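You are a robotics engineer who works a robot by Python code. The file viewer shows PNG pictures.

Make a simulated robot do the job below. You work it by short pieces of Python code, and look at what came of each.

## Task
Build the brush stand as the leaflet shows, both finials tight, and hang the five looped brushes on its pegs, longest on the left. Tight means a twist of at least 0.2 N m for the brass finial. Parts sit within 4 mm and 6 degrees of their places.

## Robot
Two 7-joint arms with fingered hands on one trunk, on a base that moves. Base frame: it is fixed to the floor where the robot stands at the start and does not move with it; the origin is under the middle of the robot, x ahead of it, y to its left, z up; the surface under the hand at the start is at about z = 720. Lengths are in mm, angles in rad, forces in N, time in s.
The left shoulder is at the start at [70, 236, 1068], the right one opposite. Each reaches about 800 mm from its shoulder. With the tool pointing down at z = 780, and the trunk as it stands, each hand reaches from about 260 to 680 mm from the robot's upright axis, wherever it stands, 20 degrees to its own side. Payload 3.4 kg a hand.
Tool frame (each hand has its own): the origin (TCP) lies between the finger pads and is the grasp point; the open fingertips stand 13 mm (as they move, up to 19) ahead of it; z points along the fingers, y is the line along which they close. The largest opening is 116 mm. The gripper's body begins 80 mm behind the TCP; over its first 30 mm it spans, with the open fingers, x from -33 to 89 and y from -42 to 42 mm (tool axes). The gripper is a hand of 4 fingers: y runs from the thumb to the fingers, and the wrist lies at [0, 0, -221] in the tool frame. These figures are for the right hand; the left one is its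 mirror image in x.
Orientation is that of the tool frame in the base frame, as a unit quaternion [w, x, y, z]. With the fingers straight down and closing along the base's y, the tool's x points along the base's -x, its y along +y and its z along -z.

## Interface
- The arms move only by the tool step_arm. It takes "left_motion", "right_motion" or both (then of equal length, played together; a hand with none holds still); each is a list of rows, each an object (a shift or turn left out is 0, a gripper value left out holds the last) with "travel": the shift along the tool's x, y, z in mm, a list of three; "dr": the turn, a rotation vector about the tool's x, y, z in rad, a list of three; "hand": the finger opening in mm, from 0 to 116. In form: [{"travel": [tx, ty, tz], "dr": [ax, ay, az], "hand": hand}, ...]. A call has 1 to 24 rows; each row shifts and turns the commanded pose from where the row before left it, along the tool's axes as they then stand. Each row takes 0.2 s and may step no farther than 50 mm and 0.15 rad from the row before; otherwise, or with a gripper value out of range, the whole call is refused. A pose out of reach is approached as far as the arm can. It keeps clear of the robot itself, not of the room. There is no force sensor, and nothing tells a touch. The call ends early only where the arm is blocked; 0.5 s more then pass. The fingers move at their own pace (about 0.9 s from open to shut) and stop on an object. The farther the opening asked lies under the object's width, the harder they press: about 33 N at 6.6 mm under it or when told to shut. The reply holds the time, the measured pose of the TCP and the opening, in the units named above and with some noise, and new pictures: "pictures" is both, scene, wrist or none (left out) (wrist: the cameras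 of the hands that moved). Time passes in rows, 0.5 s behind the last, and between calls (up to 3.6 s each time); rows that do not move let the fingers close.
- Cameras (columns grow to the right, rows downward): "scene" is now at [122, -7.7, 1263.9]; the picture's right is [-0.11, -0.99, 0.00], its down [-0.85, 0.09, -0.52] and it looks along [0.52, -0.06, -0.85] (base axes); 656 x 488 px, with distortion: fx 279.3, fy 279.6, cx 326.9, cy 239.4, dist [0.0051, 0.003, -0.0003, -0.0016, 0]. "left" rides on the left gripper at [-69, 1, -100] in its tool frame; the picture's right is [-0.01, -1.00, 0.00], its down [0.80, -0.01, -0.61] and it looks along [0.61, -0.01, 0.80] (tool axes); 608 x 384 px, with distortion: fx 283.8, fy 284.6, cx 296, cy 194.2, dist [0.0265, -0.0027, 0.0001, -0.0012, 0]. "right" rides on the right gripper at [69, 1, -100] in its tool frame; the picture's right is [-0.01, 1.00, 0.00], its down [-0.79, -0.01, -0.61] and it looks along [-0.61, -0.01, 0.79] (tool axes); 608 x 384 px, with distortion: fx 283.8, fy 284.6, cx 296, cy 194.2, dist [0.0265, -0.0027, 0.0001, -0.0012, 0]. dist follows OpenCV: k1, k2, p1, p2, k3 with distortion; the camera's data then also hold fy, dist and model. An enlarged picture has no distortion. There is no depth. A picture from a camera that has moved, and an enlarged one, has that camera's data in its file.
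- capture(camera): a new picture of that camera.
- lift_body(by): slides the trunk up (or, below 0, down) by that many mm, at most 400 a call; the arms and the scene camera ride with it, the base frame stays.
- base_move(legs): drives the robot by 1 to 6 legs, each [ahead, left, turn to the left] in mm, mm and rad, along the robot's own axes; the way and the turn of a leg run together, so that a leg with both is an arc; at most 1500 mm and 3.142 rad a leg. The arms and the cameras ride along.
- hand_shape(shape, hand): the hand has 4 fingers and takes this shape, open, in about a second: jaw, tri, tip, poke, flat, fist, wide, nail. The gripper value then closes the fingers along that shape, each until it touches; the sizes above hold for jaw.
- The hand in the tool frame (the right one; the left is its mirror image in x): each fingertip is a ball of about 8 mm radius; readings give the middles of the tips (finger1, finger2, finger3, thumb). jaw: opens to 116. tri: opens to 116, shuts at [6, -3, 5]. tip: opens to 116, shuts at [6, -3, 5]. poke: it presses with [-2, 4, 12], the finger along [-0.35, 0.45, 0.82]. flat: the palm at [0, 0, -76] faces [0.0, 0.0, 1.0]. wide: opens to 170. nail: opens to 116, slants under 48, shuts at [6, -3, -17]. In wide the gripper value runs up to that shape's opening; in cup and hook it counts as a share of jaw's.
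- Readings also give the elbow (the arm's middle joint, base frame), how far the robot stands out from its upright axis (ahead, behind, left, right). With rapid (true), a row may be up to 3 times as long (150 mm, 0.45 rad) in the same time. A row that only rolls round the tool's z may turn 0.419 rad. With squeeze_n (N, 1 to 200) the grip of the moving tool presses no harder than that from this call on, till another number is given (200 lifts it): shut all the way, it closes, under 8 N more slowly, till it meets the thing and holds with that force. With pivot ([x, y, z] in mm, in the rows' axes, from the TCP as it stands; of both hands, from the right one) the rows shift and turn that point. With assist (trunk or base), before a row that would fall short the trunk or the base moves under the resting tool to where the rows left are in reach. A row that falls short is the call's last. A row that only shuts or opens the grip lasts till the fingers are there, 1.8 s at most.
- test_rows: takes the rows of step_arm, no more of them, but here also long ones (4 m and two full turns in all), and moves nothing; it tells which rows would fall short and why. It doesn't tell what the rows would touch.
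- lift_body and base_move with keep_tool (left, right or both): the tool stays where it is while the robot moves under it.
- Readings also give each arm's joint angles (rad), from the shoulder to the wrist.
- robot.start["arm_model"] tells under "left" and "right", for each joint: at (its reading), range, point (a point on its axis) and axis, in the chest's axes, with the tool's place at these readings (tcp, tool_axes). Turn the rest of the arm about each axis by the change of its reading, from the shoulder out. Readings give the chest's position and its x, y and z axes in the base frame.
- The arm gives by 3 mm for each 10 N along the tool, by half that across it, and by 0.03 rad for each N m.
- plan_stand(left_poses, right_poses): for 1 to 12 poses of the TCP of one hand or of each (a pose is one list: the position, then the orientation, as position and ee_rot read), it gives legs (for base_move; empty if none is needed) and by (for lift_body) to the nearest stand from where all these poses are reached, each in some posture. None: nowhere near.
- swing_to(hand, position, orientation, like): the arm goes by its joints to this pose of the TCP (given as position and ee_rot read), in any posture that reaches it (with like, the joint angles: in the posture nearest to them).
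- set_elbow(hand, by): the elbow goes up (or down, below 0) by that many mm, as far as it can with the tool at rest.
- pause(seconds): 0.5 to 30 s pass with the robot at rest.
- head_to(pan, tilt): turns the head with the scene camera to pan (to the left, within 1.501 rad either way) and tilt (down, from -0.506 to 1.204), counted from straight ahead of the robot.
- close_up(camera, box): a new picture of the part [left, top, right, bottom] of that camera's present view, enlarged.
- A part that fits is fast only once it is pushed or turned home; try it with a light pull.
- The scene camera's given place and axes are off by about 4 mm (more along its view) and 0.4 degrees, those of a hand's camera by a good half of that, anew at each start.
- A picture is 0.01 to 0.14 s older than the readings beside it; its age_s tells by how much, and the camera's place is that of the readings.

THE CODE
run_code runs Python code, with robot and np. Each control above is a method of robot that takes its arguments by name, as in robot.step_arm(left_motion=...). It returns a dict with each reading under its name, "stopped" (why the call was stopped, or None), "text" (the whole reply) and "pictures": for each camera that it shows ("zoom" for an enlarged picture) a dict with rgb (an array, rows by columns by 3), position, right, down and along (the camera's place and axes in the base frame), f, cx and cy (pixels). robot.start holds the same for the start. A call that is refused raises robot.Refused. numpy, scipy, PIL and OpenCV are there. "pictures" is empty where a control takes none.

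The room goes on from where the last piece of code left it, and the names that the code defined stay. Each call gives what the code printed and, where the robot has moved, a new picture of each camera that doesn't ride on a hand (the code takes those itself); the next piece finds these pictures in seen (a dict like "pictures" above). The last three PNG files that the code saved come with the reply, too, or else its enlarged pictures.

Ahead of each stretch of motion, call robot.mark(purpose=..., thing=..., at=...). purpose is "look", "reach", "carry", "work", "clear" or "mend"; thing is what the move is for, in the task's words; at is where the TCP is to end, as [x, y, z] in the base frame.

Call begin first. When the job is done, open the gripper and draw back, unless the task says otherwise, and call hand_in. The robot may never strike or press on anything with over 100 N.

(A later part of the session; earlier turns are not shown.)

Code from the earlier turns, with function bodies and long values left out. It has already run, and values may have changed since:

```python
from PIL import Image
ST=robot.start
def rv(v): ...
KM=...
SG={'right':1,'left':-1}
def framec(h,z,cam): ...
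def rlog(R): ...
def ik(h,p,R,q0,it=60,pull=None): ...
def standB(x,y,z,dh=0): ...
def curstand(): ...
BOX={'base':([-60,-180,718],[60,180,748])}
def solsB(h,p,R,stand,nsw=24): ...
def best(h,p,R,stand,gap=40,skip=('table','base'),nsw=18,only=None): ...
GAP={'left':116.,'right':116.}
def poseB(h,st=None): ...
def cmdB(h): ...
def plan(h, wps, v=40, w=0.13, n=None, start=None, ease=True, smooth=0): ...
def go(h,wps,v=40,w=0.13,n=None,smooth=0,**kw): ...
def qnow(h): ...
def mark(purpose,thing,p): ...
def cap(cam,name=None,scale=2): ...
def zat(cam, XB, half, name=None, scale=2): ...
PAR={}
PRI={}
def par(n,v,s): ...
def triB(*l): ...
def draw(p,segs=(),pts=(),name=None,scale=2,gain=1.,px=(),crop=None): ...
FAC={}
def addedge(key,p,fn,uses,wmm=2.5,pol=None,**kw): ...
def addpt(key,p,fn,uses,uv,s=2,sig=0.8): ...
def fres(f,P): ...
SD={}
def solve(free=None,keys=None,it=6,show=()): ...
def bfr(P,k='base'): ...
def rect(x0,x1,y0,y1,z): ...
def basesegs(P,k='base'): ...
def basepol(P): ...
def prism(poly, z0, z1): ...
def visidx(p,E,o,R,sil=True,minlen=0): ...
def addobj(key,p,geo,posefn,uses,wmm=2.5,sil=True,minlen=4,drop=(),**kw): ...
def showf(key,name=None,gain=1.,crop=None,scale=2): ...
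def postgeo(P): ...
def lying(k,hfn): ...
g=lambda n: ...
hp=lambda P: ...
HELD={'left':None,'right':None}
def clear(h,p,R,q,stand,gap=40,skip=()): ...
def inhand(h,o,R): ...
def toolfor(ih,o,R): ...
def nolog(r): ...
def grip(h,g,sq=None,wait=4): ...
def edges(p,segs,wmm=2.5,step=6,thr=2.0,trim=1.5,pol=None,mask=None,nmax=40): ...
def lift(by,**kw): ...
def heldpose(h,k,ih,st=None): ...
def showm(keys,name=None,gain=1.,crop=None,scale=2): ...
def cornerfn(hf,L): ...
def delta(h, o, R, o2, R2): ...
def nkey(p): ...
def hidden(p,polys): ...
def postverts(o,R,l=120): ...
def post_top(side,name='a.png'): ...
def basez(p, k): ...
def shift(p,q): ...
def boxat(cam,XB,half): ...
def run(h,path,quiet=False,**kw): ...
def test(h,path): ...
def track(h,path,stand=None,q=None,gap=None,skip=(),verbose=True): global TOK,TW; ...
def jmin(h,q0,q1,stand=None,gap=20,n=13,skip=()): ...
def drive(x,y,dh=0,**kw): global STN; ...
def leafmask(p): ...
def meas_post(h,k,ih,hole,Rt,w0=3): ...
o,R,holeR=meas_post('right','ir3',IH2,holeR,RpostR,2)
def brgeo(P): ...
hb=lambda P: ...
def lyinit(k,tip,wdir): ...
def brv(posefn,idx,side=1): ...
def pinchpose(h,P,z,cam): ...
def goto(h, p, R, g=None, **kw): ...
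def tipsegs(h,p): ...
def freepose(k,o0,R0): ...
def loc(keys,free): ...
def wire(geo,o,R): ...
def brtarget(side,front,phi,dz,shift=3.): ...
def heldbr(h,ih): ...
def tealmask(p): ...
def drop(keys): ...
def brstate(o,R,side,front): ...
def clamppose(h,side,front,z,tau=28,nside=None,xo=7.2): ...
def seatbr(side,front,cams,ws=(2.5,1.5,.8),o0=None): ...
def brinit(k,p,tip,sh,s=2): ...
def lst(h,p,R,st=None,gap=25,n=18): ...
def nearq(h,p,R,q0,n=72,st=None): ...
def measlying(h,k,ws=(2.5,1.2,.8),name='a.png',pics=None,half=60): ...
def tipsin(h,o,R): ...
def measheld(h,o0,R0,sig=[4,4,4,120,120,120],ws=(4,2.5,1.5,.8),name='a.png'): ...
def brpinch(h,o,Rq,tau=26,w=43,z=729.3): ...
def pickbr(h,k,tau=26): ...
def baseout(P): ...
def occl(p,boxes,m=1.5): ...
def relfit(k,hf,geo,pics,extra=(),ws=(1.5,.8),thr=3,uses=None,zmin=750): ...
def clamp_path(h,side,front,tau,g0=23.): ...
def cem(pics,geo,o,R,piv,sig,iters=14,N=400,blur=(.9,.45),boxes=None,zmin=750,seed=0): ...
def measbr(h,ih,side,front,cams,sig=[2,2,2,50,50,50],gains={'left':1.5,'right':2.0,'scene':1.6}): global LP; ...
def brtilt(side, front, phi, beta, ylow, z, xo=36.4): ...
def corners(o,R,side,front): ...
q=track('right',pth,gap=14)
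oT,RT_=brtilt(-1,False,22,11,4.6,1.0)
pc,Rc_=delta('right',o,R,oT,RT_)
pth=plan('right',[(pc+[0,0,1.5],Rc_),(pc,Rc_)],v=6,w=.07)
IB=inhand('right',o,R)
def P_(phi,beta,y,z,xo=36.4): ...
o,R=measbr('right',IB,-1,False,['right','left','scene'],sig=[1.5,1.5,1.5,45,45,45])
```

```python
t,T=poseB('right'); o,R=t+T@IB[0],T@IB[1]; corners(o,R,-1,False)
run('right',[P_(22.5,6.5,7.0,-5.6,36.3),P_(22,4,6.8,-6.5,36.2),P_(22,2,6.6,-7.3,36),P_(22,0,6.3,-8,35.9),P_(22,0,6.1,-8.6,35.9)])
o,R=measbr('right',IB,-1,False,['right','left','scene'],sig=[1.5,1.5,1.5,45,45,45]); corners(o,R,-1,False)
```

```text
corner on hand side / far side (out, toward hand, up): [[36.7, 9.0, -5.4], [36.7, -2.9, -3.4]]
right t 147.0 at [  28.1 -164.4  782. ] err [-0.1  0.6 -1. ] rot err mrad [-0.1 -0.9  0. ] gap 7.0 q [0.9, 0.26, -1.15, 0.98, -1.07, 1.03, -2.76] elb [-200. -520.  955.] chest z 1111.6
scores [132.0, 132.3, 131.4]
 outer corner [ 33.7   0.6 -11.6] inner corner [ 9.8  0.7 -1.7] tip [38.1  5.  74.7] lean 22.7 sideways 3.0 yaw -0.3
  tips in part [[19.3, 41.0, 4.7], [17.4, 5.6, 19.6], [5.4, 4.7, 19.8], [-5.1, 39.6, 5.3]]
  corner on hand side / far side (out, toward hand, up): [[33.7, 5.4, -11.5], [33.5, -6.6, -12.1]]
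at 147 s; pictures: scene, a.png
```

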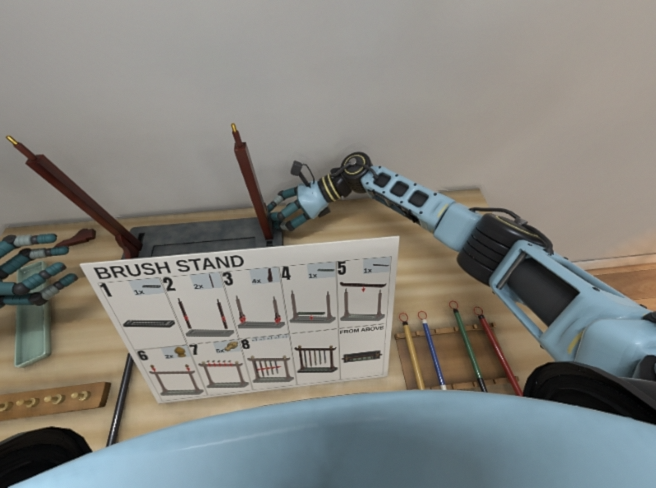

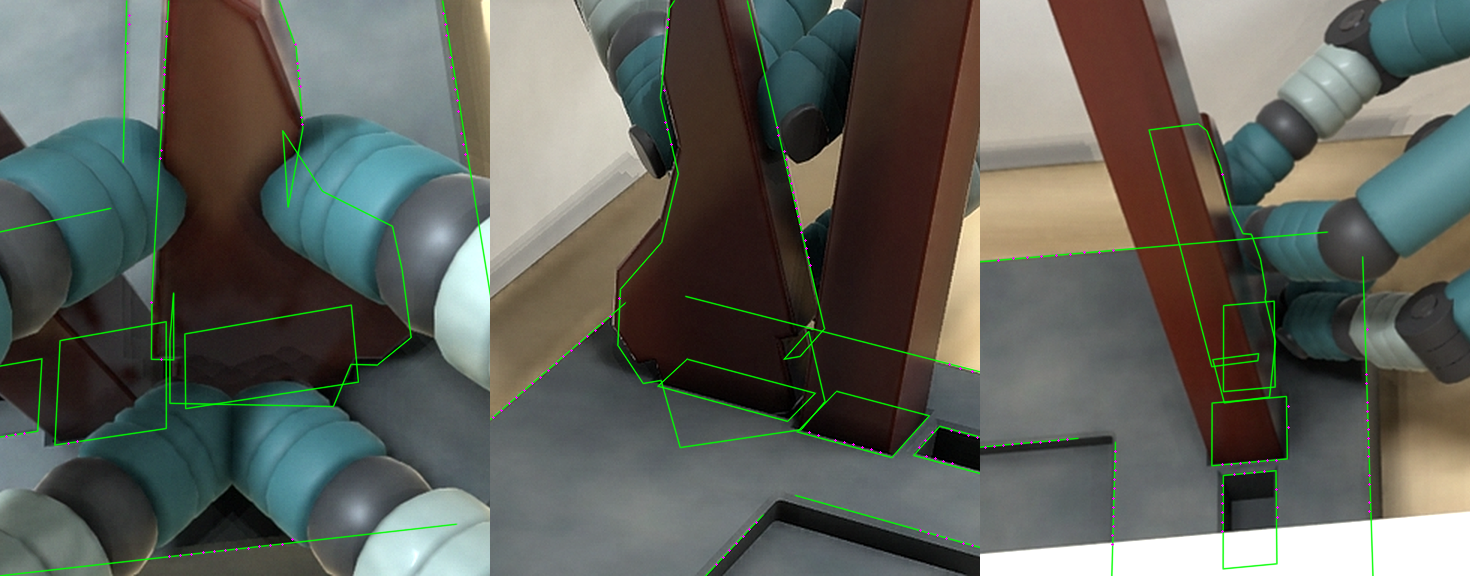

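```python
def clamp_path(h,side,front,tau,g0=23.,g1=88.):
    c,C=cmdB(h); ny=1 if front else -1; s=-1 if front else 1; pq,Rq_=clamppose(h,side,front,45,tau)
    pth=[[c,C,g0]]*3+[[c+np.array(d)*[s,ny,1],C,g0] for d in ([0,2,.5],[0,6,2],[0,12,5],[0,20,8])]
    pth+=plan(h,[(pq+[s*10,ny*29,12],C@rv(.6*rlog(C.T@Rq_))),(pq+[0,ny*24,8],Rq_),(pq+[0,ny*10,3],Rq_),(pq,Rq_)],start=tuple(pth[-1][:2]),v=8,w=.08)
    for r_ in pth[7:]: r_[2]=g1
    return pth
pth=clamp_path('right',-1,False,36); track('right',pth[8:]); assert TOK and test('right',pth)
mark('work','bracket',pth[-1][0]); run('right',pth)
zat('left',holeR+[26,0,25],60,'b.png',1.2); zat('right',holeR+[15,0,35],70,'c.png',1.2); print(ST['right_fingertips'])
```

```text
track 8 rows; ik fails [] end q [0.93, 0.42, -1.28, 1.35, -1.34, 0.81, -2.64] {'wall': (22, 'hand', 0), 'table': (38, 'hand', 0), 'base': (8, 'hand', 7), 'postR': (16, 'hand', 0)}
every row is in reach
right t 151.2 at [   7.8 -167.8  783.1] err [ 0.7 -0.8  0.7] rot err mrad [-1.2  0.4  2.2] gap 88.5 q [0.93, 0.42, -1.27, 1.36, -1.36, 0.82, -2.62] elb [-206. -563.  966.] chest z 1111.6
[[19.1, 50.6, 5.1], [-18.9, 52.4, 4.9], [-19.1, -52.3, 4.5], [19.2, -53.2, 4.8]]
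at 151 s; pictures: scene, b.png, c.png
```

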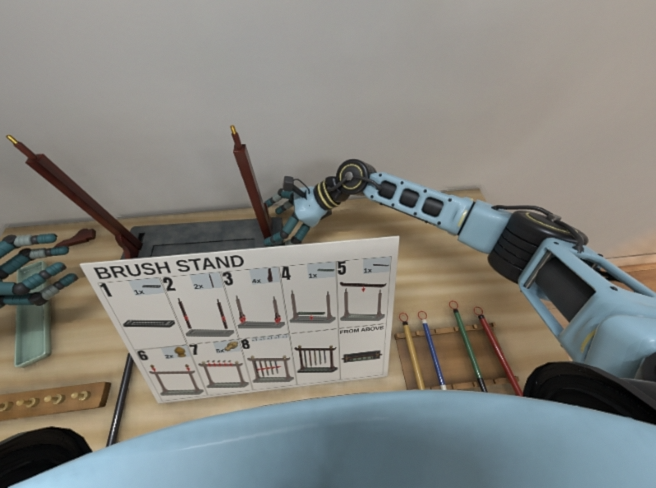

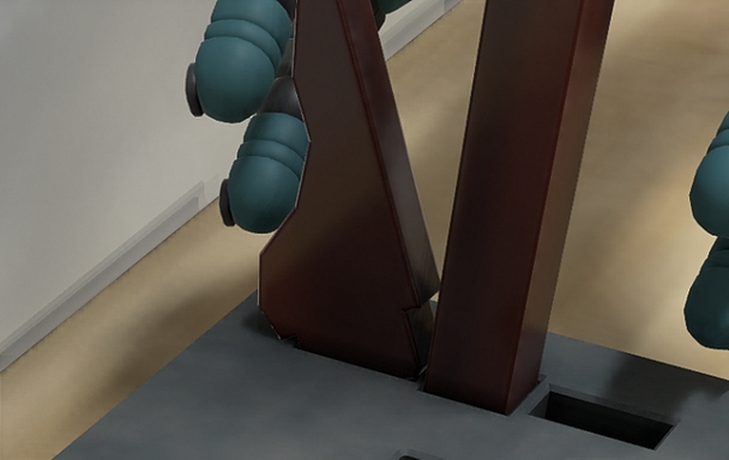

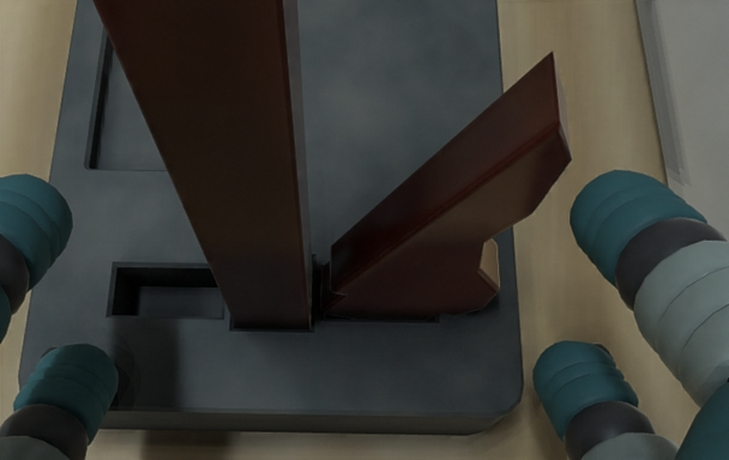

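```python
def seatbr(side,front,cams):
    oS,RS=brtarget(side,front,0,-13.5,shift=.8); pics=[zat(c_,oS+RS@[12,22,0],62 if i==0 else 75) for i,c_ in enumerate(cams)]
    o,R,s=cem(pics,brgeo(PAR),oS,RS,oS+RS@[16,-7,0],[.8,.6,3,15,35,15]); par('k',np.zeros(6),[1,1,1,20,20,20]); pf=freepose('k',o,R)
    keys=relfit('k',pf,brgeo,pics,ws=(1.2,.7),thr=1.5); o,R=pf(PAR); brstate(o,R,side,front); print(' shoulder height',(o+R@[16,0,0]-bfr(PAR)[0])[2].round(2))
    Image.fromarray(np.hstack([showm(['r_o%d'%i,'r_b%d'%i],gain=1.8,scale=1.5,crop=[210,0,700,576] if c_!='scene' else [240,80,730,656]) for i,c_ in enumerate(cams)])).save('a.png'); drop(keys); return o,R
grip('right',26,sq=8,wait=3)
c,C=cmdB('right'); go('right',[(c+[0,0,-4.5],C)],n=3,squeeze_n=20); print(ST['right_fingertips'])
seatbr(-1,False,['right','left']);
```

```text
right t 153.6 at [   6.  -166.4  782.4] err [-1.1  0.6 -0. ] rot err mrad [-1.2  0.4  2.2] gap 28.0 q [0.93, 0.42, -1.27, 1.36, -1.36, 0.82, -2.62] elb [-208. -565.  962.] chest z 1111.9
  tips [[19.8, 19.6, 2.8], [-19.0, 10.9, 1.0], [-19.0, -11.1, 0.6], [19.2, -24.6, 4.8]]
right t 154.8 at [   6.5 -167.6  780.1] err [-0.6 -0.6  2.2] rot err mrad [-1.1  1.6  6. ] gap 27.0 q [0.92, 0.42, -1.27, 1.35, -1.35, 0.82, -2.64] elb [-208. -562.  959.] chest z 1110.9
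[[18.3, 21.9, 5.2], [-19.5, 20.7, 5.1], [-18.7, -21.7, 4.7], [19.2, -23.8, 5.5]]
 outer corner [ 35.1   0.5 -14.1] inner corner [  9.2   1.  -14.2] tip [ 5.6  0.9 67.2] lean -0.2 sideways -0.1 yaw -1.1
 shoulder height -0.69
at 155 s; pictures: scene, a.png
```

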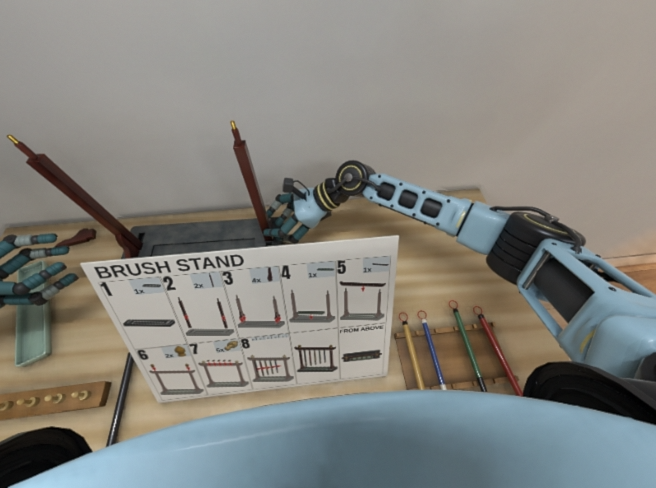

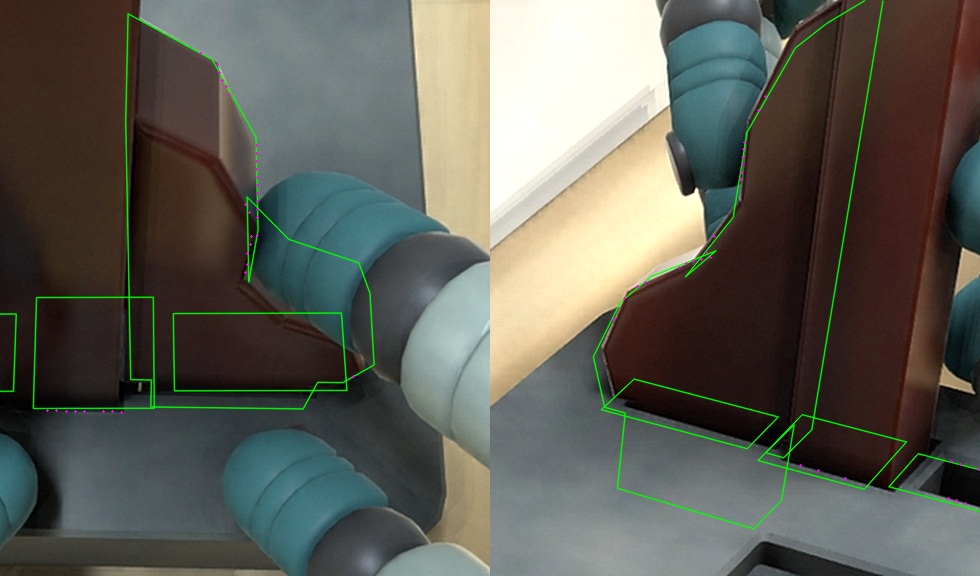

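```python
OLD=dict(FAC); FAC.clear()
def findbase(pics,ws=(6,3,1.5,1),extra=(),name='b.png',show=0):
    old=PAR['base'].copy(); PRI['base']=(old.copy(),np.array([10,10,.2,40.]))
    for p in pics: PAR[nkey(p)][:]=0
    for w in ws:
        keys=[]; bx=[BOX[n] for n in BOX if n!='base']+list(extra)
        for i,p in enumerate(pics):
            lm=leafmask(p) if p['cam']=='scene' else (lambda c,X:False); tm=tealmask(p); om=occl(p,bx,2.5); bm=lambda c,X:lm(c,X) or tm(c,X) or om(c,X)
            addedge('r_c%d'%i,p,baseout,['base'],w,thr=2.5,mask=bm); keys+=['r_c%d'%i]
            if w<2: addedge('r_b%d'%i,p,basesegs,['base'],w,pol=basepol,thr=1.5,mask=bm); keys+=['r_b%d'%i]
        loc(keys,['base']+([nkey(p) for p in pics] if w<2 else []))
    print('base',PAR['base'],'change',PAR['base']-old,SD['base']); showm(['r_c%d'%show,'r_b%d'%show],name,1.7,scale=1.5); drop(keys); setboxes()
PLACED={'brLF':(1,True),'brRR':(-1,False)}
def setboxes():
    ob_,Rb=bfr(PAR)
    def bb(lo,hi): V=ob_+np.array([[x,y,z] for x in (lo[0],hi[0]) for y in (lo[1],hi[1]) for z in (lo[2],hi[2])])@Rb.T; return V.min(0),V.max(0)
    BOX['base']=bb([-60,-180,-31],[60,180,0]); BOX['postL']=bb([-9,141,0],[9,159,305]); BOX['postR']=bb([-9,-159,0],[9,-141,305])
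    for k,(sd,fr) in PLACED.items():
        s=-1 if fr else 1; BOX[k]=bb([s*9,150*sd-6,0],[s*45,150*sd+6,25]); BOX[k+'t']=bb([s*9,150*sd-6,25],[s*26,150*sd+6,68])
setboxes()
findbase([zat('scene',[0,0,750],230),zat('left',[0,0,750],200),cap('right')])
seatbr(-1,False,['right','left']);
```

```text
base [ -0.4  -0.3 749.8 -27.7] change [ -0.8   0.5  -0.  -24.7] [0.4 0.4 0.2 1.2]
 outer corner [ 38.7   0.2 -13. ] inner corner [ 12.8   0.2 -12.4] tip [11.4  0.8 69.2] lean 1.3 sideways 0.5 yaw 0.0
 shoulder height 0.84
at 155 s; pictures: b.png, a.png
```

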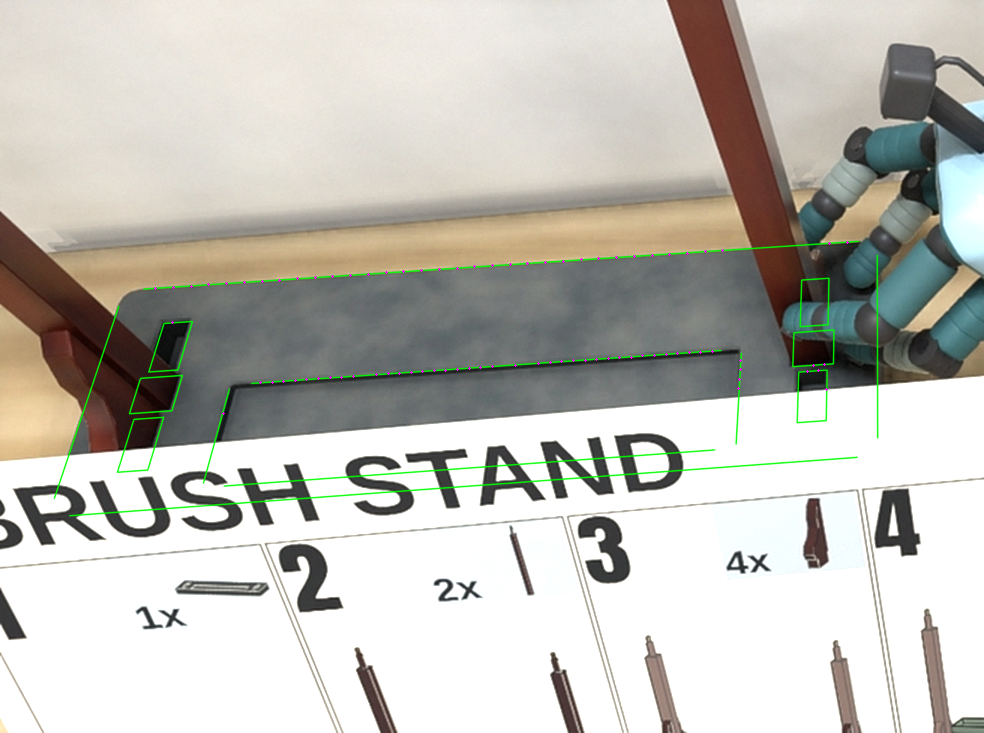

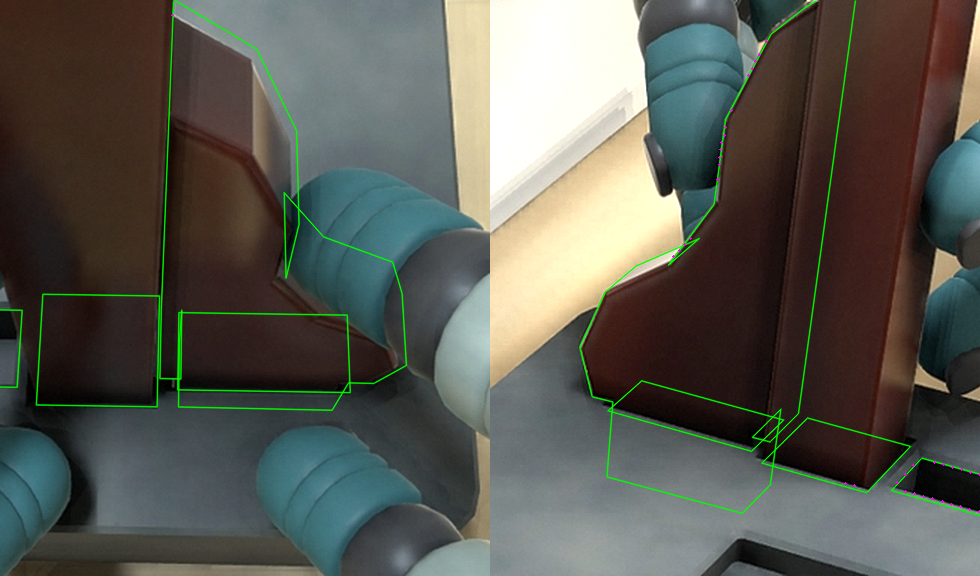

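```python
s0=cap('scene','a.png'); l0=cap('left','b.png')
```

```text
at 155 s; pictures: a.png, b.png
```

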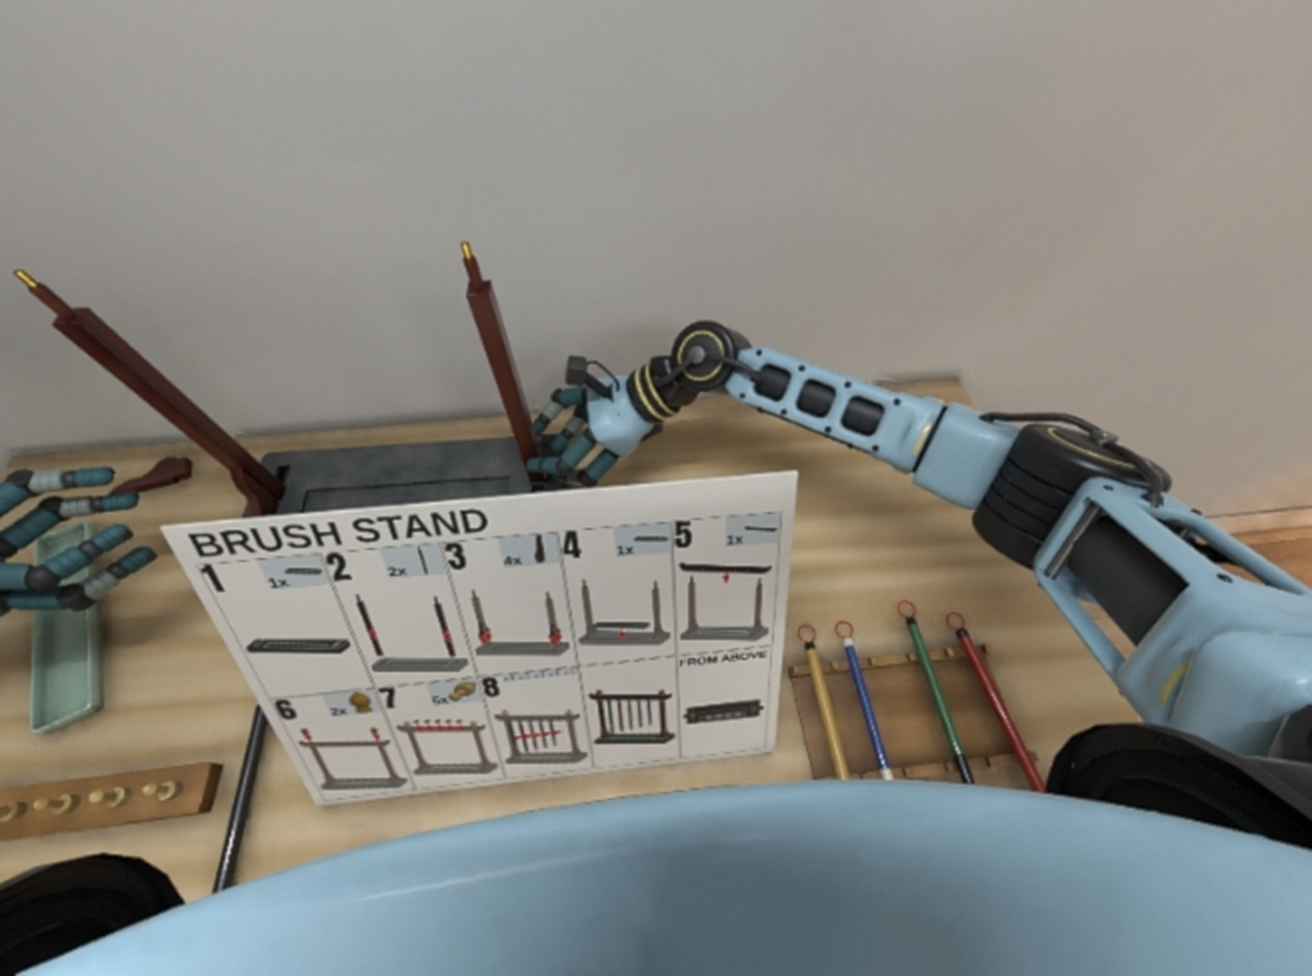

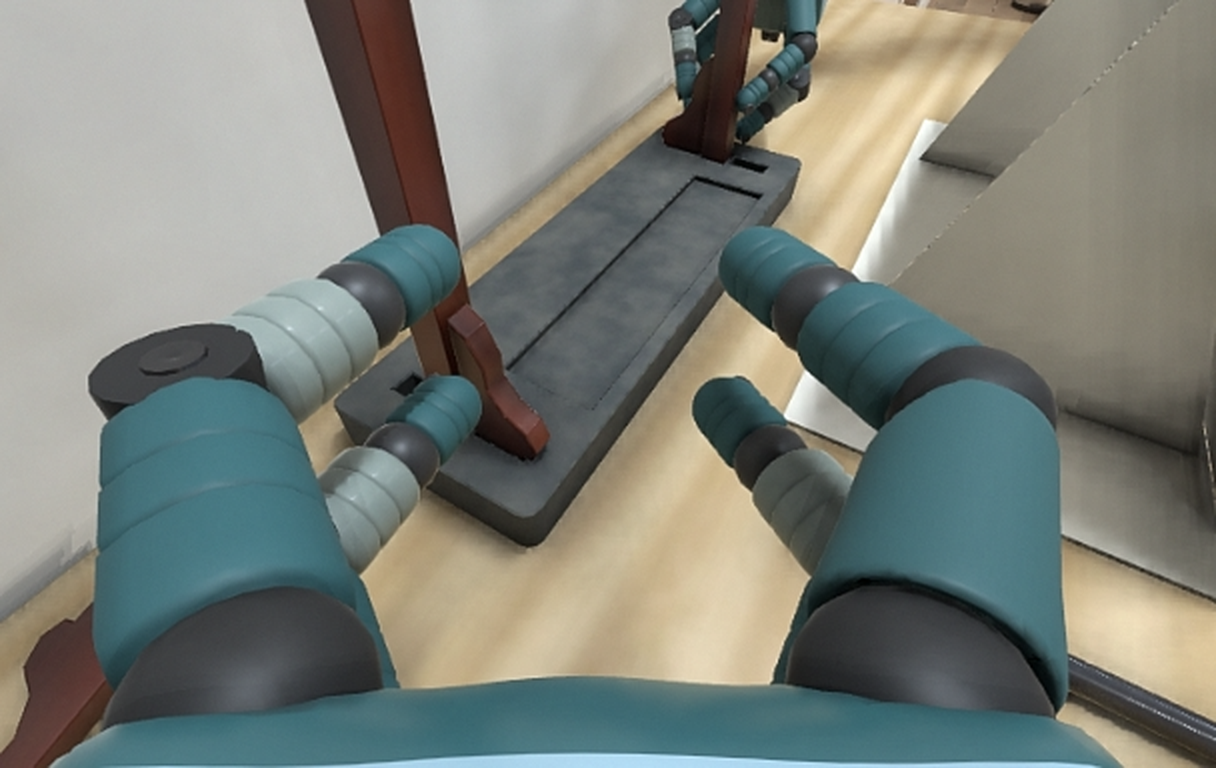

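```python
np.set_printoptions(precision=1,suppress=True,linewidth=160)
o1,R1=lying('br1',hb)(PAR); pg1,Rg1=brpinch('left',o1,R1,26); print(pg1,Rg1[:,2]*100)
ih1=(Rg1.T@(o1-pg1),Rg1.T@R1)
for sy in (-130,-100,-60,-20,20):
  for sz in (1111,1160,1210):
    st=standB(-485,sy,sz); HELD['left']=None
    a=best('left',pg1,Rg1,st,29)
    oT,RT=brtarget(-1,True,20,5); pT,TT=toolfor(ih1,oT,RT); b=best('left',pT,TT,st,14,skip=('table','base','postR','brRR','brRRt'))
    pc,Rc=clamppose('left',-1,True,45,30); c=best('left',pc,Rc,st,88,skip=('table','base','postR','brRR','brRRt'))
    print(sy,sz,[(x[0],None if x[1] is None else np.round(x[1],1).tolist()) for x in (a,b,c)])
```

```text
[ 52.2 320.2 742.1] [  9.4 -42.8 -89.9]
-130 1111 [(15, [1.0, 0.8, -0.8, 0.5, -1.6, 1.5, -0.2]), (44, [1.3, 0.8, -1.9, 1.7, -0.2, 0.4, 2.4]), (26, [0.7, 0.6, -1.0, 1.5, -1.3, 1.0, -2.8])]
-130 1160 [(-999, None), (44, [1.4, 0.6, -2.3, 1.6, 0.6, 0.5, 1.8]), (29, [0.6, 0.5, -0.9, 1.3, -1.3, 1.0, -3.0])]
-130 1210 [(-999, None), (44, [1.4, 0.4, -2.5, 1.4, 1.0, 0.6, 1.5]), (29, [0.7, 0.5, -1.3, 1.1, 2.2, -0.9, -0.1])]
-100 1111 [(15, [0.9, 0.9, -0.8, 0.8, -1.6, 1.4, -0.1]), (43, [1.3, 0.7, -2.0, 1.7, -0.1, 0.3, 2.4]), (30, [0.5, 0.3, -0.7, 1.4, 1.5, -1.1, 0.4])]
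-100 1160 [(15, [0.9, 0.7, -0.8, 0.5, -1.6, 1.4, -0.2]), (44, [1.2, 0.6, -1.9, 1.6, -0.1, 0.3, 2.3]), (27, [0.6, 0.4, -1.0, 1.3, -1.4, 0.9, -2.9])]
-100 1210 [(-999, None), (44, [1.2, 0.5, -2.2, 1.4, 0.6, 0.5, 1.7]), (30, [0.6, 0.3, -0.9, 1.1, 1.8, -1.0, 0.0])]
-60 1111 [(15, [0.8, 0.9, -0.8, 1.0, -1.6, 1.4, 0.1]), (43, [1.0, 0.6, -1.6, 1.7, 2.1, -0.4, 0.0]), (27, [0.6, 0.3, -0.8, 1.4, -1.7, 1.1, -2.7])]
-60 1160 [(15, [0.8, 0.8, -0.8, 0.8, -1.6, 1.3, -0.0]), (43, [0.9, 0.6, -1.5, 1.5, -0.9, 0.4, 2.9]), (29, [0.5, 0.2, -0.7, 1.2, -1.7, 1.1, -2.9])]
-60 1210 [(15, [0.9, 0.6, -0.8, 0.4, -1.6, 1.3, -0.2]), (44, [1.0, 0.5, -1.8, 1.3, -0.1, 0.4, 2.2]), (28, [0.6, 0.2, -1.0, 1.0, 1.8, -0.9, 0.0])]
-20 1111 [(15, [0.8, 0.9, -0.9, 1.1, -1.6, 1.3, 0.2]), (42, [0.7, 0.5, -1.2, 1.6, -1.5, 0.5, -2.8]), (27, [0.5, 0.0, -0.5, 1.3, -2.0, 1.2, -2.8])]
-20 1160 [(15, [0.8, 0.8, -0.9, 1.0, -1.6, 1.3, 0.1]), (43, [0.9, 0.4, -1.5, 1.5, 2.2, -0.3, -0.1]), (27, [0.6, 0.1, -0.8, 1.1, -1.7, 1.0, -2.9])]
-20 1210 [(15, [0.8, 0.7, -0.8, 0.7, -1.6, 1.2, -0.0]), (43, [0.8, 0.4, -1.5, 1.3, -0.8, 0.4, 2.8]), (30, [0.5, 0.0, -0.7, 0.9, 1.4, -1.0, 0.1])]
20 1111 [(15, [0.8, 0.9, -0.9, 1.2, -1.6, 1.3, 0.3]), (43, [0.8, 0.3, -1.3, 1.5, -1.6, 0.5, -2.8]), (28, [0.5, -0.1, -0.6, 1.2, -2.0, 1.2, -2.7])]
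20 1160 [(15, [0.8, 0.8, -0.9, 1.1, -1.6, 1.2, 0.2]), (42, [0.7, 0.3, -1.2, 1.4, 1.7, -0.5, 0.1]), (29, [0.5, -0.1, -0.5, 1.0, -2.0, 1.1, -2.9])]
20 1210 [(15, [0.7, 0.7, -0.9, 0.9, -1.6, 1.1, 0.1]), (44, [0.8, 0.2, -1.5, 1.2, -0.9, 0.4, 2.8]), (29, [0.6, -0.1, -0.7, 0.8, 1.4, -1.0, 0.0])]
at 155 s; pictures: none, as the robot has not moved
```

```python
print(KM['left']['rng'].round(2).tolist())
def simtrack(h,path,st,q,skip=(),gap=None):
    worst={}; mj=9; ok_=True; Q=[]
    for i,(p,R,g) in enumerate(path):
        q,ok=ik(h,st[1].T@(p-st[0]),st[1].T@R,q); ok_&=ok; Q.append(q)
        mj=min(mj,np.minimum(q-KM[h]['rng'][:,0],KM[h]['rng'][:,1]-q).min())
        for k,v in clear(h,p,R,q,st,g if gap is None else gap,skip).items():
            if k not in worst or v[0]<worst[k][0]: worst[k]=v+(i,)
    return ok_,round(mj,2),{k:v for k,v in worst.items() if v[0]<35},Q
def insseq(h,ih,side,front,tau=34):
    W=[toolfor(ih,*brtarget(side,front,20,45)),toolfor(ih,*brtilt(side,front,20,11,4.2,10)),toolfor(ih,*brtilt(side,front,20,11,7.3,-2)),toolfor(ih,*brtarget(side,front,20,-8.5))]
    P=[[w[0],w[1],14] for w in W]; ny=1 if front else -1
    pq,Rq=clamppose(h,side,front,45,tau); P+=[[W[-1][0]+[0,ny*20,8],W[-1][1],23],[pq+[0,ny*24,8],Rq,88],[pq,Rq,88],[pq,Rq,26],[pq+[0,ny*50,30],Rq,52]]
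    out=[P[0]]
    for a in P[1:]: out+=[[x[0],x[1],a[2]] for x in plan(h,[tuple(a[:2])],start=tuple(out[-1][:2]),v=30,w=.12,ease=False)]
    return out
P=insseq('left',ih1,-1,True)
for sy in (-110,-70,-30):
    st=standB(-485,sy,1111)
    for q in solsB('left',P[0][0],P[0][1],st,18):
        ok,mj,w,Q=simtrack('left',P,st,q,skip=('table','base','postR','brRR','brRRt'))
        if ok and mj>0.05 and all(v[0]>15 for v in w.values()): print(sy,q.round(2).tolist(),mj,w)
```

```text
[[-1.15, 2.97], [-0.4, 2.57], [-2.57, 2.57], [0.03, 2.51], [-2.86, 2.86], [-2.01, 2.01], [-3.0, 3.0]]
at 155 s; pictures: none, as the robot has not moved
```

```python
np.set_printoptions(precision=2,suppress=True,linewidth=160)
print(len(P),P[0][0],P[0][1][:,2],P[-1][0])
for sy in (-110,-30):
    st=standB(-485,sy,1111)
    for q in solsB('left',P[0][0],P[0][1],st,12):
        ok,mj,w,Q=simtrack('left',P,st,q,skip=('table','base','postR','brRR','brRRt'))
        if all(v[0]>-15 for v in w.values()): print(sy,q.round(2).tolist(),ok,mj,w,Q[-1].round(1))
```

```text
15 [ -34.06 -132.2   841.5 ] [ 0.12 -0.9  -0.41] [-11.29 -84.3  811.88]
-110 [1.04, 0.82, -1.5, 1.81, 2.16, -0.44, 0.04] True 0.42 {'postL': (-12, 'fore', 14), 'brLFt': (28, 'fore', 3)} [ 1.2  0.8 -1.6  1.6  2.3 -0.7  0.2]
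-110 [1.61, 0.69, -2.2, 1.81, 0.37, 0.3, 2.12] True 0.06 {'postL': (-12, 'fore', 14), 'brLFt': (28, 'fore', 3)} [ 1.8  0.5 -2.5  1.6  0.4  0.6  2.6]
-110 [1.61, 0.69, -2.2, 1.81, -2.77, -0.3, -1.02] True 0.05 {'postL': (-12, 'fore', 14), 'brLFt': (28, 'fore', 3)} [ 1.8  0.5 -2.5  1.6 -2.8 -0.6 -0.6]
-110 [0.24, 0.29, -0.4, 1.81, -1.84, 1.2, -2.94] False 0.0 {'leaf': (9, 'fore', 0), 'postL': (-6, 'fore', 14)} [ 0.7  0.6 -0.9  1.6 -1.4  1.1 -2.7]
-110 [0.24, 0.29, -0.4, 1.81, 1.3, -1.2, 0.21] True 0.59 {'leaf': (4, 'fore', 5), 'postL': (-1, 'fore', 14), 'brLFt': (28, 'fore', 3)} [ 0.4  0.3 -0.4  1.6  1.4 -1.4  0.4]
-110 [0.51, 0.64, -0.84, 1.81, -1.51, 0.81, -2.89] False 0.0 {'leaf': (30, 'fore', 5), 'postL': (-6, 'fore', 14)} [ 0.7  0.6 -0.9  1.6 -1.4  1.1 -2.7]
-110 [0.51, 0.64, -0.84, 1.81, 1.63, -0.81, 0.25] True 0.71 {'leaf': (26, 'fore', 5), 'postL': (-6, 'fore', 14), 'brLFt': (28, 'fore', 3)} [ 0.7  0.6 -0.9  1.6  1.8 -1.1  0.4]
-30 [1.12, 0.58, -1.59, 1.71, -1.21, 0.32, -2.81] False 0.0 {'postL': (-13, 'fore', 14), 'brLF': (29, 'fore', 3), 'brLFt': (23, 'fore', 2)} [ 0.8  0.5 -1.1  1.5 -1.4  0.9 -2.6]
-30 [1.88, 0.16, -2.56, 1.71, 1.52, 0.54, 1.43] True 0.0 {'postL': (-14, 'fore', 14), 'brLFt': (28, 'fore', 3)} [ 1.8  0.2 -2.6  1.5  0.7  0.6  2.4]
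-30 [1.88, 0.16, -2.56, 1.71, -1.63, -0.54, -1.71] True 0.0 {'postL': (-14, 'fore', 14), 'brLFt': (28, 'fore', 3)} [ 1.8  0.2 -2.6  1.5 -2.4 -0.6 -0.7]
-30 [0.17, -0.19, -0.28, 1.71, 0.89, -1.38, 0.11] True 0.19 {'leaf': (-7, 'fore', 11), 'postL': (-1, 'fore', 14), 'brLFt': (28, 'fore', 3)} [ 0.4 -0.1 -0.2  1.5  0.9 -1.6  0.4]
-30 [0.34, 0.19, -0.6, 1.71, -1.96, 1.06, -2.83] False 0.0 {'leaf': (22, 'fore', 0), 'postL': (-7, 'fore', 14), 'brLF': (24, 'fore', 3), 'brLFt': (19, 'fore', 2)} [ 0.6  0.3 -0.8  1.5 -1.7  1.1 -2.6]
-30 [0.34, 0.19, -0.6, 1.71, 1.18, -1.06, 0.32] True 0.5 {'leaf': (18, 'fore', 5), 'postL': (-4, 'fore', 14), 'brLFt': (28, 'fore', 3)} [ 0.5  0.2 -0.6  1.5  1.3 -1.3  0.5]
-30 [0.66, 0.47, -1.03, 1.71, -1.67, 0.7, -2.71] False 0.0 {'leaf': (27, 'fore', 5), 'postL': (-7, 'fore', 14), 'brLF': (24, 'fore', 3), 'brLFt': (19, 'fore', 2)} [ 0.6  0.3 -0.8  1.5 -1.7  1.1 -2.6]
-30 [0.66, 0.47, -1.03, 1.71, 1.48, -0.7, 0.43] True 0.72 {'postL': (-12, 'fore', 14), 'brLFt': (28, 'fore', 3)} [ 0.8  0.5 -1.1  1.5  1.7 -0.9  0.6]
at 155 s; pictures: none, as the robot has not moved
```

```python
def insseq(h,ih,side,front,tau=34):
    W=[toolfor(ih,*brtarget(side,front,20,45)),toolfor(ih,*brtilt(side,front,20,11,4.2,10)),toolfor(ih,*brtilt(side,front,20,11,7.3,-2)),toolfor(ih,*brtarget(side,front,20,-8.5))]
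    P=[[w[0],w[1],14] for w in W]; ny=1 if front else -1
    pq,Rq=clamppose(h,side,front,45,tau); P+=[[W[-1][0]+[0,ny*20,8],W[-1][1],23],[pq+[0,ny*24,8],Rq,88],[pq,Rq,88],[pq,Rq,26],[pq+[0,ny*25,25],Rq,52]]
    out=[P[0]]
    for a in P[1:]: out+=[[x[0],x[1],a[2]] for x in plan(h,[tuple(a[:2])],start=tuple(out[-1][:2]),v=30,w=.12,ease=False)]
    return out
for tau in (42,50):
  P=insseq('left',ih1,-1,True,tau)
  for sy in (-110,-70):
    st=standB(-485,sy,1111)
    for q in solsB('left',P[0][0],P[0][1],st,24):
        if q[4]<0.9 or q[5]>0: continue
        ok,mj,w,Q=simtrack('left',P,st,q,skip=('table','base','postR','brRR','brRRt'))
        if ok and all(v[0]>10 for v in w.values()): print(tau,sy,q.round(2).tolist(),mj,w,Q[-1].round(1))
ph=pg1-Rg1[:,2]*50+[0,0,5]
for sy in (-110,-70):
    st=standB(-485,sy,1111); print(sy); lst('left',ph,Rg1,st,29,18)
```

```text
42 -110 [1.04, 0.82, -1.5, 1.81, 2.16, -0.44, 0.04] 0.42 {'postL': (11, 'fore', 14), 'brLFt': (28, 'fore', 3)} [ 1.3  0.7 -1.7  1.6  2.1 -0.7  0.5]
42 -110 [0.35, 0.48, -0.6, 1.81, 1.46, -1.01, 0.25] 0.71 {'leaf': (16, 'fore', 5), 'postL': (26, 'fore', 14), 'brLFt': (28, 'fore', 3)} [ 0.6  0.5 -0.7  1.6  1.4 -1.3  0.6]
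42 -110 [0.51, 0.64, -0.84, 1.81, 1.63, -0.81, 0.25] 0.71 {'leaf': (26, 'fore', 5), 'postL': (22, 'fore', 14), 'brLFt': (28, 'fore', 3)} [ 0.8  0.6 -1.   1.6  1.6 -1.1  0.6]
42 -110 [0.75, 0.76, -1.14, 1.81, 1.84, -0.62, 0.2] 0.69 {'leaf': (34, 'fore', 5), 'postL': (16, 'fore', 14), 'brLFt': (28, 'fore', 3)} [ 1.   0.7 -1.3  1.6  1.8 -0.9  0.6]
42 -70 [0.29, 0.25, -0.51, 1.77, 1.24, -1.13, 0.26] 0.58 {'leaf': (11, 'fore', 5), 'postL': (28, 'fore', 14), 'brLFt': (28, 'fore', 3)} [ 0.5  0.2 -0.6  1.6  1.2 -1.4  0.6]
42 -70 [0.42, 0.42, -0.71, 1.77, 1.39, -0.94, 0.32] 0.71 {'leaf': (23, 'fore', 5), 'postL': (23, 'fore', 14), 'brLFt': (28, 'fore', 3)} [ 0.7  0.4 -0.8  1.6  1.4 -1.2  0.7]
42 -70 [0.59, 0.56, -0.95, 1.77, 1.55, -0.75, 0.34] 0.74 {'leaf': (33, 'fore', 5), 'postL': (16, 'fore', 14), 'brLFt': (28, 'fore', 3)} [ 0.8  0.5 -1.1  1.6  1.6 -1.   0.7]
50 -110 [1.04, 0.82, -1.5, 1.81, 2.16, -0.44, 0.04] 0.42 {'postL': (20, 'fore', 15), 'brLFt': (28, 'fore', 3)} [ 1.4  0.6 -1.8  1.6  2.  -0.7  0.7]
50 -110 [1.35, 0.79, -1.87, 1.81, 2.71, -0.31, -0.36] 0.02 {'postL': (22, 'fore', 11), 'brLFt': (28, 'fore', 3)} [ 1.8  0.5 -2.3  1.6  2.7 -0.5  0.3]
50 -110 [0.35, 0.48, -0.6, 1.81, 1.46, -1.01, 0.25] 0.66 {'leaf': (16, 'fore', 5), 'postL': (32, 'fore', 3), 'brLFt': (28, 'fore', 3)} [ 0.7  0.4 -0.8  1.6  1.3 -1.4  0.7]
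50 -110 [0.51, 0.64, -0.84, 1.81, 1.63, -0.81, 0.25] 0.71 {'leaf': (26, 'fore', 5), 'postL': (30, 'fore', 15), 'brLFt': (28, 'fore', 3)} [ 0.9  0.6 -1.   1.6  1.5 -1.2  0.8]
50 -110 [0.75, 0.76, -1.14, 1.81, 1.84, -0.62, 0.2] 0.69 {'leaf': (34, 'fore', 5), 'postL': (24, 'fore', 15), 'brLFt': (28, 'fore', 3)} [ 1.1  0.6 -1.4  1.6  1.7 -1.   0.8]
50 -70 [1.09, 0.7, -1.56, 1.77, 2.06, -0.37, 0.18] 0.53 {'postL': (16, 'fore', 15), 'brLFt': (28, 'fore', 3)} [ 1.5  0.5 -1.8  1.6  2.  -0.7  0.7]
50 -70 [1.36, 0.67, -1.88, 1.77, 2.68, -0.23, -0.29] 0.12 {'postL': (17, 'fore', 11), 'brLFt': (28, 'fore', 3)} [ 1.8  0.3 -2.3  1.6  2.7 -0.5  0.3]
50 -70 [0.42, 0.42, -0.71, 1.77, 1.39, -0.94, 0.32] 0.69 {'leaf': (23, 'fore', 5), 'postL': (32, 'fore', 3), 'brLFt': (28, 'fore', 3)} [ 0.7  0.4 -0.9  1.6  1.3 -1.3  0.8]
50 -70 [0.59, 0.56, -0.95, 1.77, 1.55, -0.75, 0.34] 0.74 {'leaf': (33, 'fore', 5), 'postL': (24, 'fore', 15), 'brLFt': (28, 'fore', 3)} [ 0.9  0.5 -1.1  1.6  1.5 -1.1  0.8]
50 -70 [0.82, 0.66, -1.23, 1.77, 1.75, -0.55, 0.32] 0.74 {'postL': (18, 'fore', 15), 'brLFt': (28, 'fore', 3)} [ 1.2  0.5 -1.5  1.6  1.7 -0.9  0.8]
-110
    [0.96, 0.92, -0.79, 0.78, -1.55, 1.53, -0.07] {'wall': (20, 'hand')}
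    [1.17, 1.0, -1.28, 0.78, -1.23, 1.41, -0.1] {'wall': (20, 'hand')}
    [1.42, 1.0, -1.82, 0.78, -0.89, 1.3, -0.16] {'wall': (20, 'hand')}
    [1.42, 1.0, -1.82, 0.78, 2.26, -1.3, 2.98] {'wall': (20, 'hand')}
    [1.64, 0.93, -2.32, 0.78, -0.53, 1.21, -0.26] {'wall': (20, 'hand')}
    [1.64, 0.93, -2.32, 0.78, 2.61, -1.22, 2.88] {'wall': (20, 'hand')}
    [1.64, 0.31, 2.31, 0.78, 1.28, 1.43, -0.8] {'wall': (20, 'hand')}
    [1.64, 0.31, 2.31, 0.78, -1.86, -1.43, 2.34] {'wall': (20, 'hand')}
    [1.52, 0.23, 2.02, 0.78, 1.61, 1.55, -0.82] {'wall': (20, 'hand')}
    [1.52, 0.23, 2.02, 0.78, -1.53, -1.55, 2.32] {'wall': (20, 'hand')}
    [1.38, 0.19, 1.73, 0.78, 1.94, 1.68, -0.79] {'wall': (20, 'hand')}
    [1.38, 0.19, 1.73, 0.78, -1.2, -1.68, 2.35] {'wall': (20, 'hand')}
    [1.24, 0.18, 1.43, 0.78, 2.27, 1.79, -0.73] {'wall': (20, 'hand')}
    [1.24, 0.18, 1.43, 0.78, -0.87, -1.79, 2.41] {'wall': (20, 'hand')}
    [1.1, 0.22, 1.14, 0.78, 2.62, 1.87, -0.63] {'wall': (20, 'hand')}
    [1.1, 0.22, 1.14, 0.78, -0.52, -1.87, 2.51] {'wall': (20, 'hand')}
    [0.98, 0.3, 0.85, 0.78, -0.15, -1.91, 2.64] {'wall': (20, 'hand')}
    [0.88, 0.4, 0.57, 0.78, 0.22, -1.9, 2.77] {'wall': (20, 'hand')}
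    [0.82, 0.53, 0.28, 0.78, -2.56, 1.85, -0.25] {'wall': (20, 'hand')}
    [0.82, 0.53, 0.28, 0.78, 0.58, -1.86, 2.9] {'wall': (20, 'hand')}
    [0.8, 0.67, -0.03, 0.78, -2.21, 1.77, -0.15] {'wall': (20, 'hand')}
    [0.8, 0.67, -0.03, 0.78, 0.93, -1.77, 2.99] {'wall': (20, 'hand')}
    [0.84, 0.81, -0.38, 0.78, -1.88, 1.66, -0.09] {'wall': (20, 'hand')}
-70
    [0.88, 0.96, -0.78, 1.0, -1.53, 1.48, 0.08] {'wall': (20, 'hand')}
    [1.16, 1.05, -1.33, 1.0, -1.22, 1.32, 0.05] {'wall': (20, 'hand')}
    [1.51, 1.04, -1.93, 1.0, -0.88, 1.19, -0.03] {'wall': (20, 'hand')}
    [1.77, 0.94, -2.45, 1.0, -0.51, 1.08, -0.17] {'wall': (20, 'hand')}
    [1.77, 0.94, -2.45, 1.0, 2.63, -1.08, 2.97] {'wall': (20, 'hand')}
    [1.81, 0.28, 2.55, 1.0, 1.03, 1.24, -0.8] {'wall': (20, 'hand')}
    [1.81, 0.28, 2.55, 1.0, -2.11, -1.24, 2.35] {'wall': (20, 'hand')}
    [1.69, 0.15, 2.28, 1.0, 1.35, 1.39, -0.86] {'wall': (20, 'hand')}
    [1.69, 0.15, 2.28, 1.0, -1.79, -1.39, 2.29] {'wall': (20, 'hand')}
    [1.54, 0.05, 1.99, 1.0, 1.67, 1.55, -0.87] {'wall': (20, 'hand')}
    [1.54, 0.05, 1.99, 1.0, -1.47, -1.55, 2.28] {'wall': (20, 'hand')}
    [1.37, 0.01, 1.69, 1.0, 1.98, 1.7, -0.83] {'wall': (20, 'hand')}
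    [1.37, 0.01, 1.69, 1.0, -1.16, -1.7, 2.32] {'wall': (20, 'hand')}
    [1.2, 0.01, 1.39, 1.0, 2.31, 1.84, -0.74] {'wall': (20, 'hand')}
    [1.2, 0.01, 1.39, 1.0, -0.83, -1.84, 2.4] {'wall': (20, 'hand')}
    [1.03, 0.07, 1.1, 1.0, 2.66, 1.93, -0.61] {'wall': (20, 'hand')}
    [1.03, 0.07, 1.1, 1.0, -0.48, -1.93, 2.54] {'wall': (20, 'hand')}
    [0.89, 0.17, 0.81, 1.0, -0.11, -1.98, 2.7] {'wall': (20, 'hand')}
    [0.78, 0.31, 0.53, 1.0, 0.27, -1.97, 2.87] {'wall': (20, 'hand')}
    [0.7, 0.47, 0.26, 1.0, -2.51, 1.9, -0.12] {'wall': (20, 'hand')}
    [0.68, 0.64, -0.03, 1.0, -2.16, 1.78, -0.0] {'wall': (20, 'hand')}
    [0.73, 0.82, -0.36, 1.0, -1.84, 1.64, 0.06] {'wall': (20, 'hand')}
at 155 s; pictures: none, as the robot has not moved
```

```python
def camview(h,p,R,X):
    s=SG[h]; c=p+R@[69*s,1,-100]; A=R@np.array([-.61*s,-.01,.79]); D=R@np.array([-.79*s,-.01,-.61]); Rr=np.cross(D,A); d=np.asarray(X)-c
    return np.array([d@Rr/(d@A),d@D/(d@A)])*284,np.linalg.norm(d),c
ob_,Rb=bfr(PAR); XS=ob_+Rb@[-28,-150,3]; st0=curstand(); DY=150; st1=standB(-485,-90,1111); c,C=cmdB('right'); res=[]
pre=[[c,C,52]]*3+[[c+np.array(d),C,52] for d in ([0,-6,4],[-1,-20,13],[-3,-40,28])]
import itertools
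for x,y,z,yaw,pit in itertools.product((-50,-20),(-270,-310),(850,900,940),(30,50,70,90),(30,45,60,75)):
    zz=np.array([np.cos(np.radians(yaw))*np.cos(np.radians(pit)),np.sin(np.radians(yaw))*np.cos(np.radians(pit)),-np.sin(np.radians(pit))]); R=framec('right',zz,[0,0,1]); p=np.array([x,y,z],float)
    uv,d,cc=camview('right',p,R,XS)
    if abs(uv[0])>220 or abs(uv[1])>130: continue
    pth=pre+plan('right',[(p-[0,DY,0],R,100)],start=tuple(pre[-1][:2]),v=50,w=.15,ease=False)
    ok,mj,w,Q=simtrack('right',pth[5:],st0,qnow('right'),skip=('table','base','postR','brRR','brRRt'))
    if not ok: continue
    w2=min(min(v[0] for v in clear('right',p-[0,dy,0],R,Q[-1],standB(-485,-90-dy,1111),100).values()) for dy in (0,50,100,150))
    res.append((min([v[0] for v in w.values()]+[w2]),mj,(x,y,z,yaw,pit),uv.round(),round(d),cc.round(),len(pth)))
for r in sorted(res,key=lambda r:-min(r[0],25)+r[4]/50)[:14]: print(r)
```

```text
(57, np.float64(0.38), (-20, -270, 850, 70, 45), array([ -64., -124.]), 259, array([ -27., -291.,  970.]), 11)
(59, np.float64(0.16), (-20, -270, 850, 70, 30), array([-58., -78.]), 268, array([ -37., -319.,  960.]), 11)
(28, np.float64(0.32), (-20, -310, 850, 30, 60), array([-196., -118.]), 269, array([ -11., -306.,  971.]), 14)
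(29, np.float64(0.1), (-50, -270, 850, 70, 30), array([-27., -88.]), 270, array([ -67., -319.,  960.]), 11)
(38, np.float64(0.0), (-50, -270, 850, 90, 30), array([ 20., -90.]), 270, array([ -49., -322.,  960.]), 11)
(64, np.float64(0.0), (-20, -270, 850, 90, 30), array([-13., -89.]), 270, array([ -19., -322.,  960.]), 11)
(46, np.float64(0.38), (-20, -270, 900, 30, 75), array([-131., -128.]), 285, array([  16., -250., 1014.]), 15)
(43, np.float64(0.35), (-20, -310, 850, 50, 30), array([-124.,  -83.]), 289, array([ -53., -351.,  960.]), 12)
(62, np.float64(0.38), (-20, -270, 900, 50, 60), array([ -96., -120.]), 292, array([ -13., -263., 1021.]), 12)
(42, np.float64(0.28), (-20, -270, 900, 30, 60), array([-119.,  -80.]), 293, array([ -11., -266., 1021.]), 14)
(59, np.float64(0.02), (-20, -310, 850, 70, 30), array([ -70., -111.]), 295, array([ -37., -359.,  960.]), 12)
(30, np.float64(0.0), (-50, -310, 850, 70, 30), array([ -40., -120.]), 297, array([ -67., -359.,  960.]), 12)
(38, np.float64(0.0), (-50, -310, 850, 90, 30), array([  19., -123.]), 297, array([ -49., -362.,  960.]), 12)
(64, np.float64(0.0), (-20, -310, 850, 90, 30), array([ -12., -123.]), 297, array([ -19., -362.,  960.]), 12)
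at 155 s; pictures: none, as the robot has not moved
```

```python
def dirv(yaw,pit): y,p=np.radians([yaw,pit]); return np.array([np.cos(y)*np.cos(p),np.sin(y)*np.cos(p),-np.sin(p)])
R=framec('right',dirv(68,36),[0,0,1]); p=np.array([-40,-260,835.]); print(camview('right',p,R,XS))
pre=[[c,C,52]]*3+[[c+np.array(d),C,52] for d in ([0,-6,4],[-1,-20,13])]
rest=plan('right',[(c+[-4,-60,35],C),(p-[0,DY,0],R)],start=tuple(pre[-1][:2]),v=42,w=.13,smooth=1)
for i,r_ in enumerate(rest): r_[2]=min(52+12*(i+1),100)
pth=pre+rest; q=track('right',pth[4:],skip=('postR','brRR','brRRt','base')); print(TOK,TW,len(pth))
print([clear('right',p-[0,dy,0],R,q,standB(-485,-90-dy,1111),100) for dy in (0,)])
pl,Rl=poseB('left'); print([min(v[0] for v in clear('left',pl+[0,dy,0],Rl,qnow('left'),standB(-485,-240+dy,1111),52).values()) for dy in (0,50,100,150)])
assert TOK and TW>10 and test('right',pth)
mark('clear','bracket',p-[0,DY,0]); run('right',pth)
zat('left',ob_+Rb@[15,-150,25],70,'a.png',1.5)
```

```text
(array([ -41.89, -103.76]), np.float64(247.3403280664504), array([ -54.19, -297.78,  949.6 ]))
  track 8 rows; ik fails [] end q [0.68, 1.33, -1.07, 2.0, -1.11, 0.6, -2.6] {'wall': (53, 'hand', 1), 'leaf': (51, 'hand', 6), 'table': (47, 'hand', 0)}
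True 47 12
[{'wall': (85, 'hand'), 'leaf': (37, 'hand'), 'table': (91, 'hand'), 'base': (89, 'hand'), 'postL': (366, 'hand'), 'postR': (90, 'hand'), 'brLF': (370, 'hand'), 'brLFt': (367, 'hand'), 'brRR': (124, 'hand'), 'brRRt': (107, 'hand')}]
[59, 99, 111, 111]
every row is in reach
right t 158.3 at [ -38.47 -408.39  834.1 ] err [ 1.53  1.61 -0.9 ] rot err mrad [-1.98  4.47  4.82] gap 101.6 q [0.66, 1.32, -1.05, 2.0, -1.13, 0.61, -2.58] elb [-352. -737. 1047.] chest z 1111.1
at 158 s; pictures: scene, a.png
```

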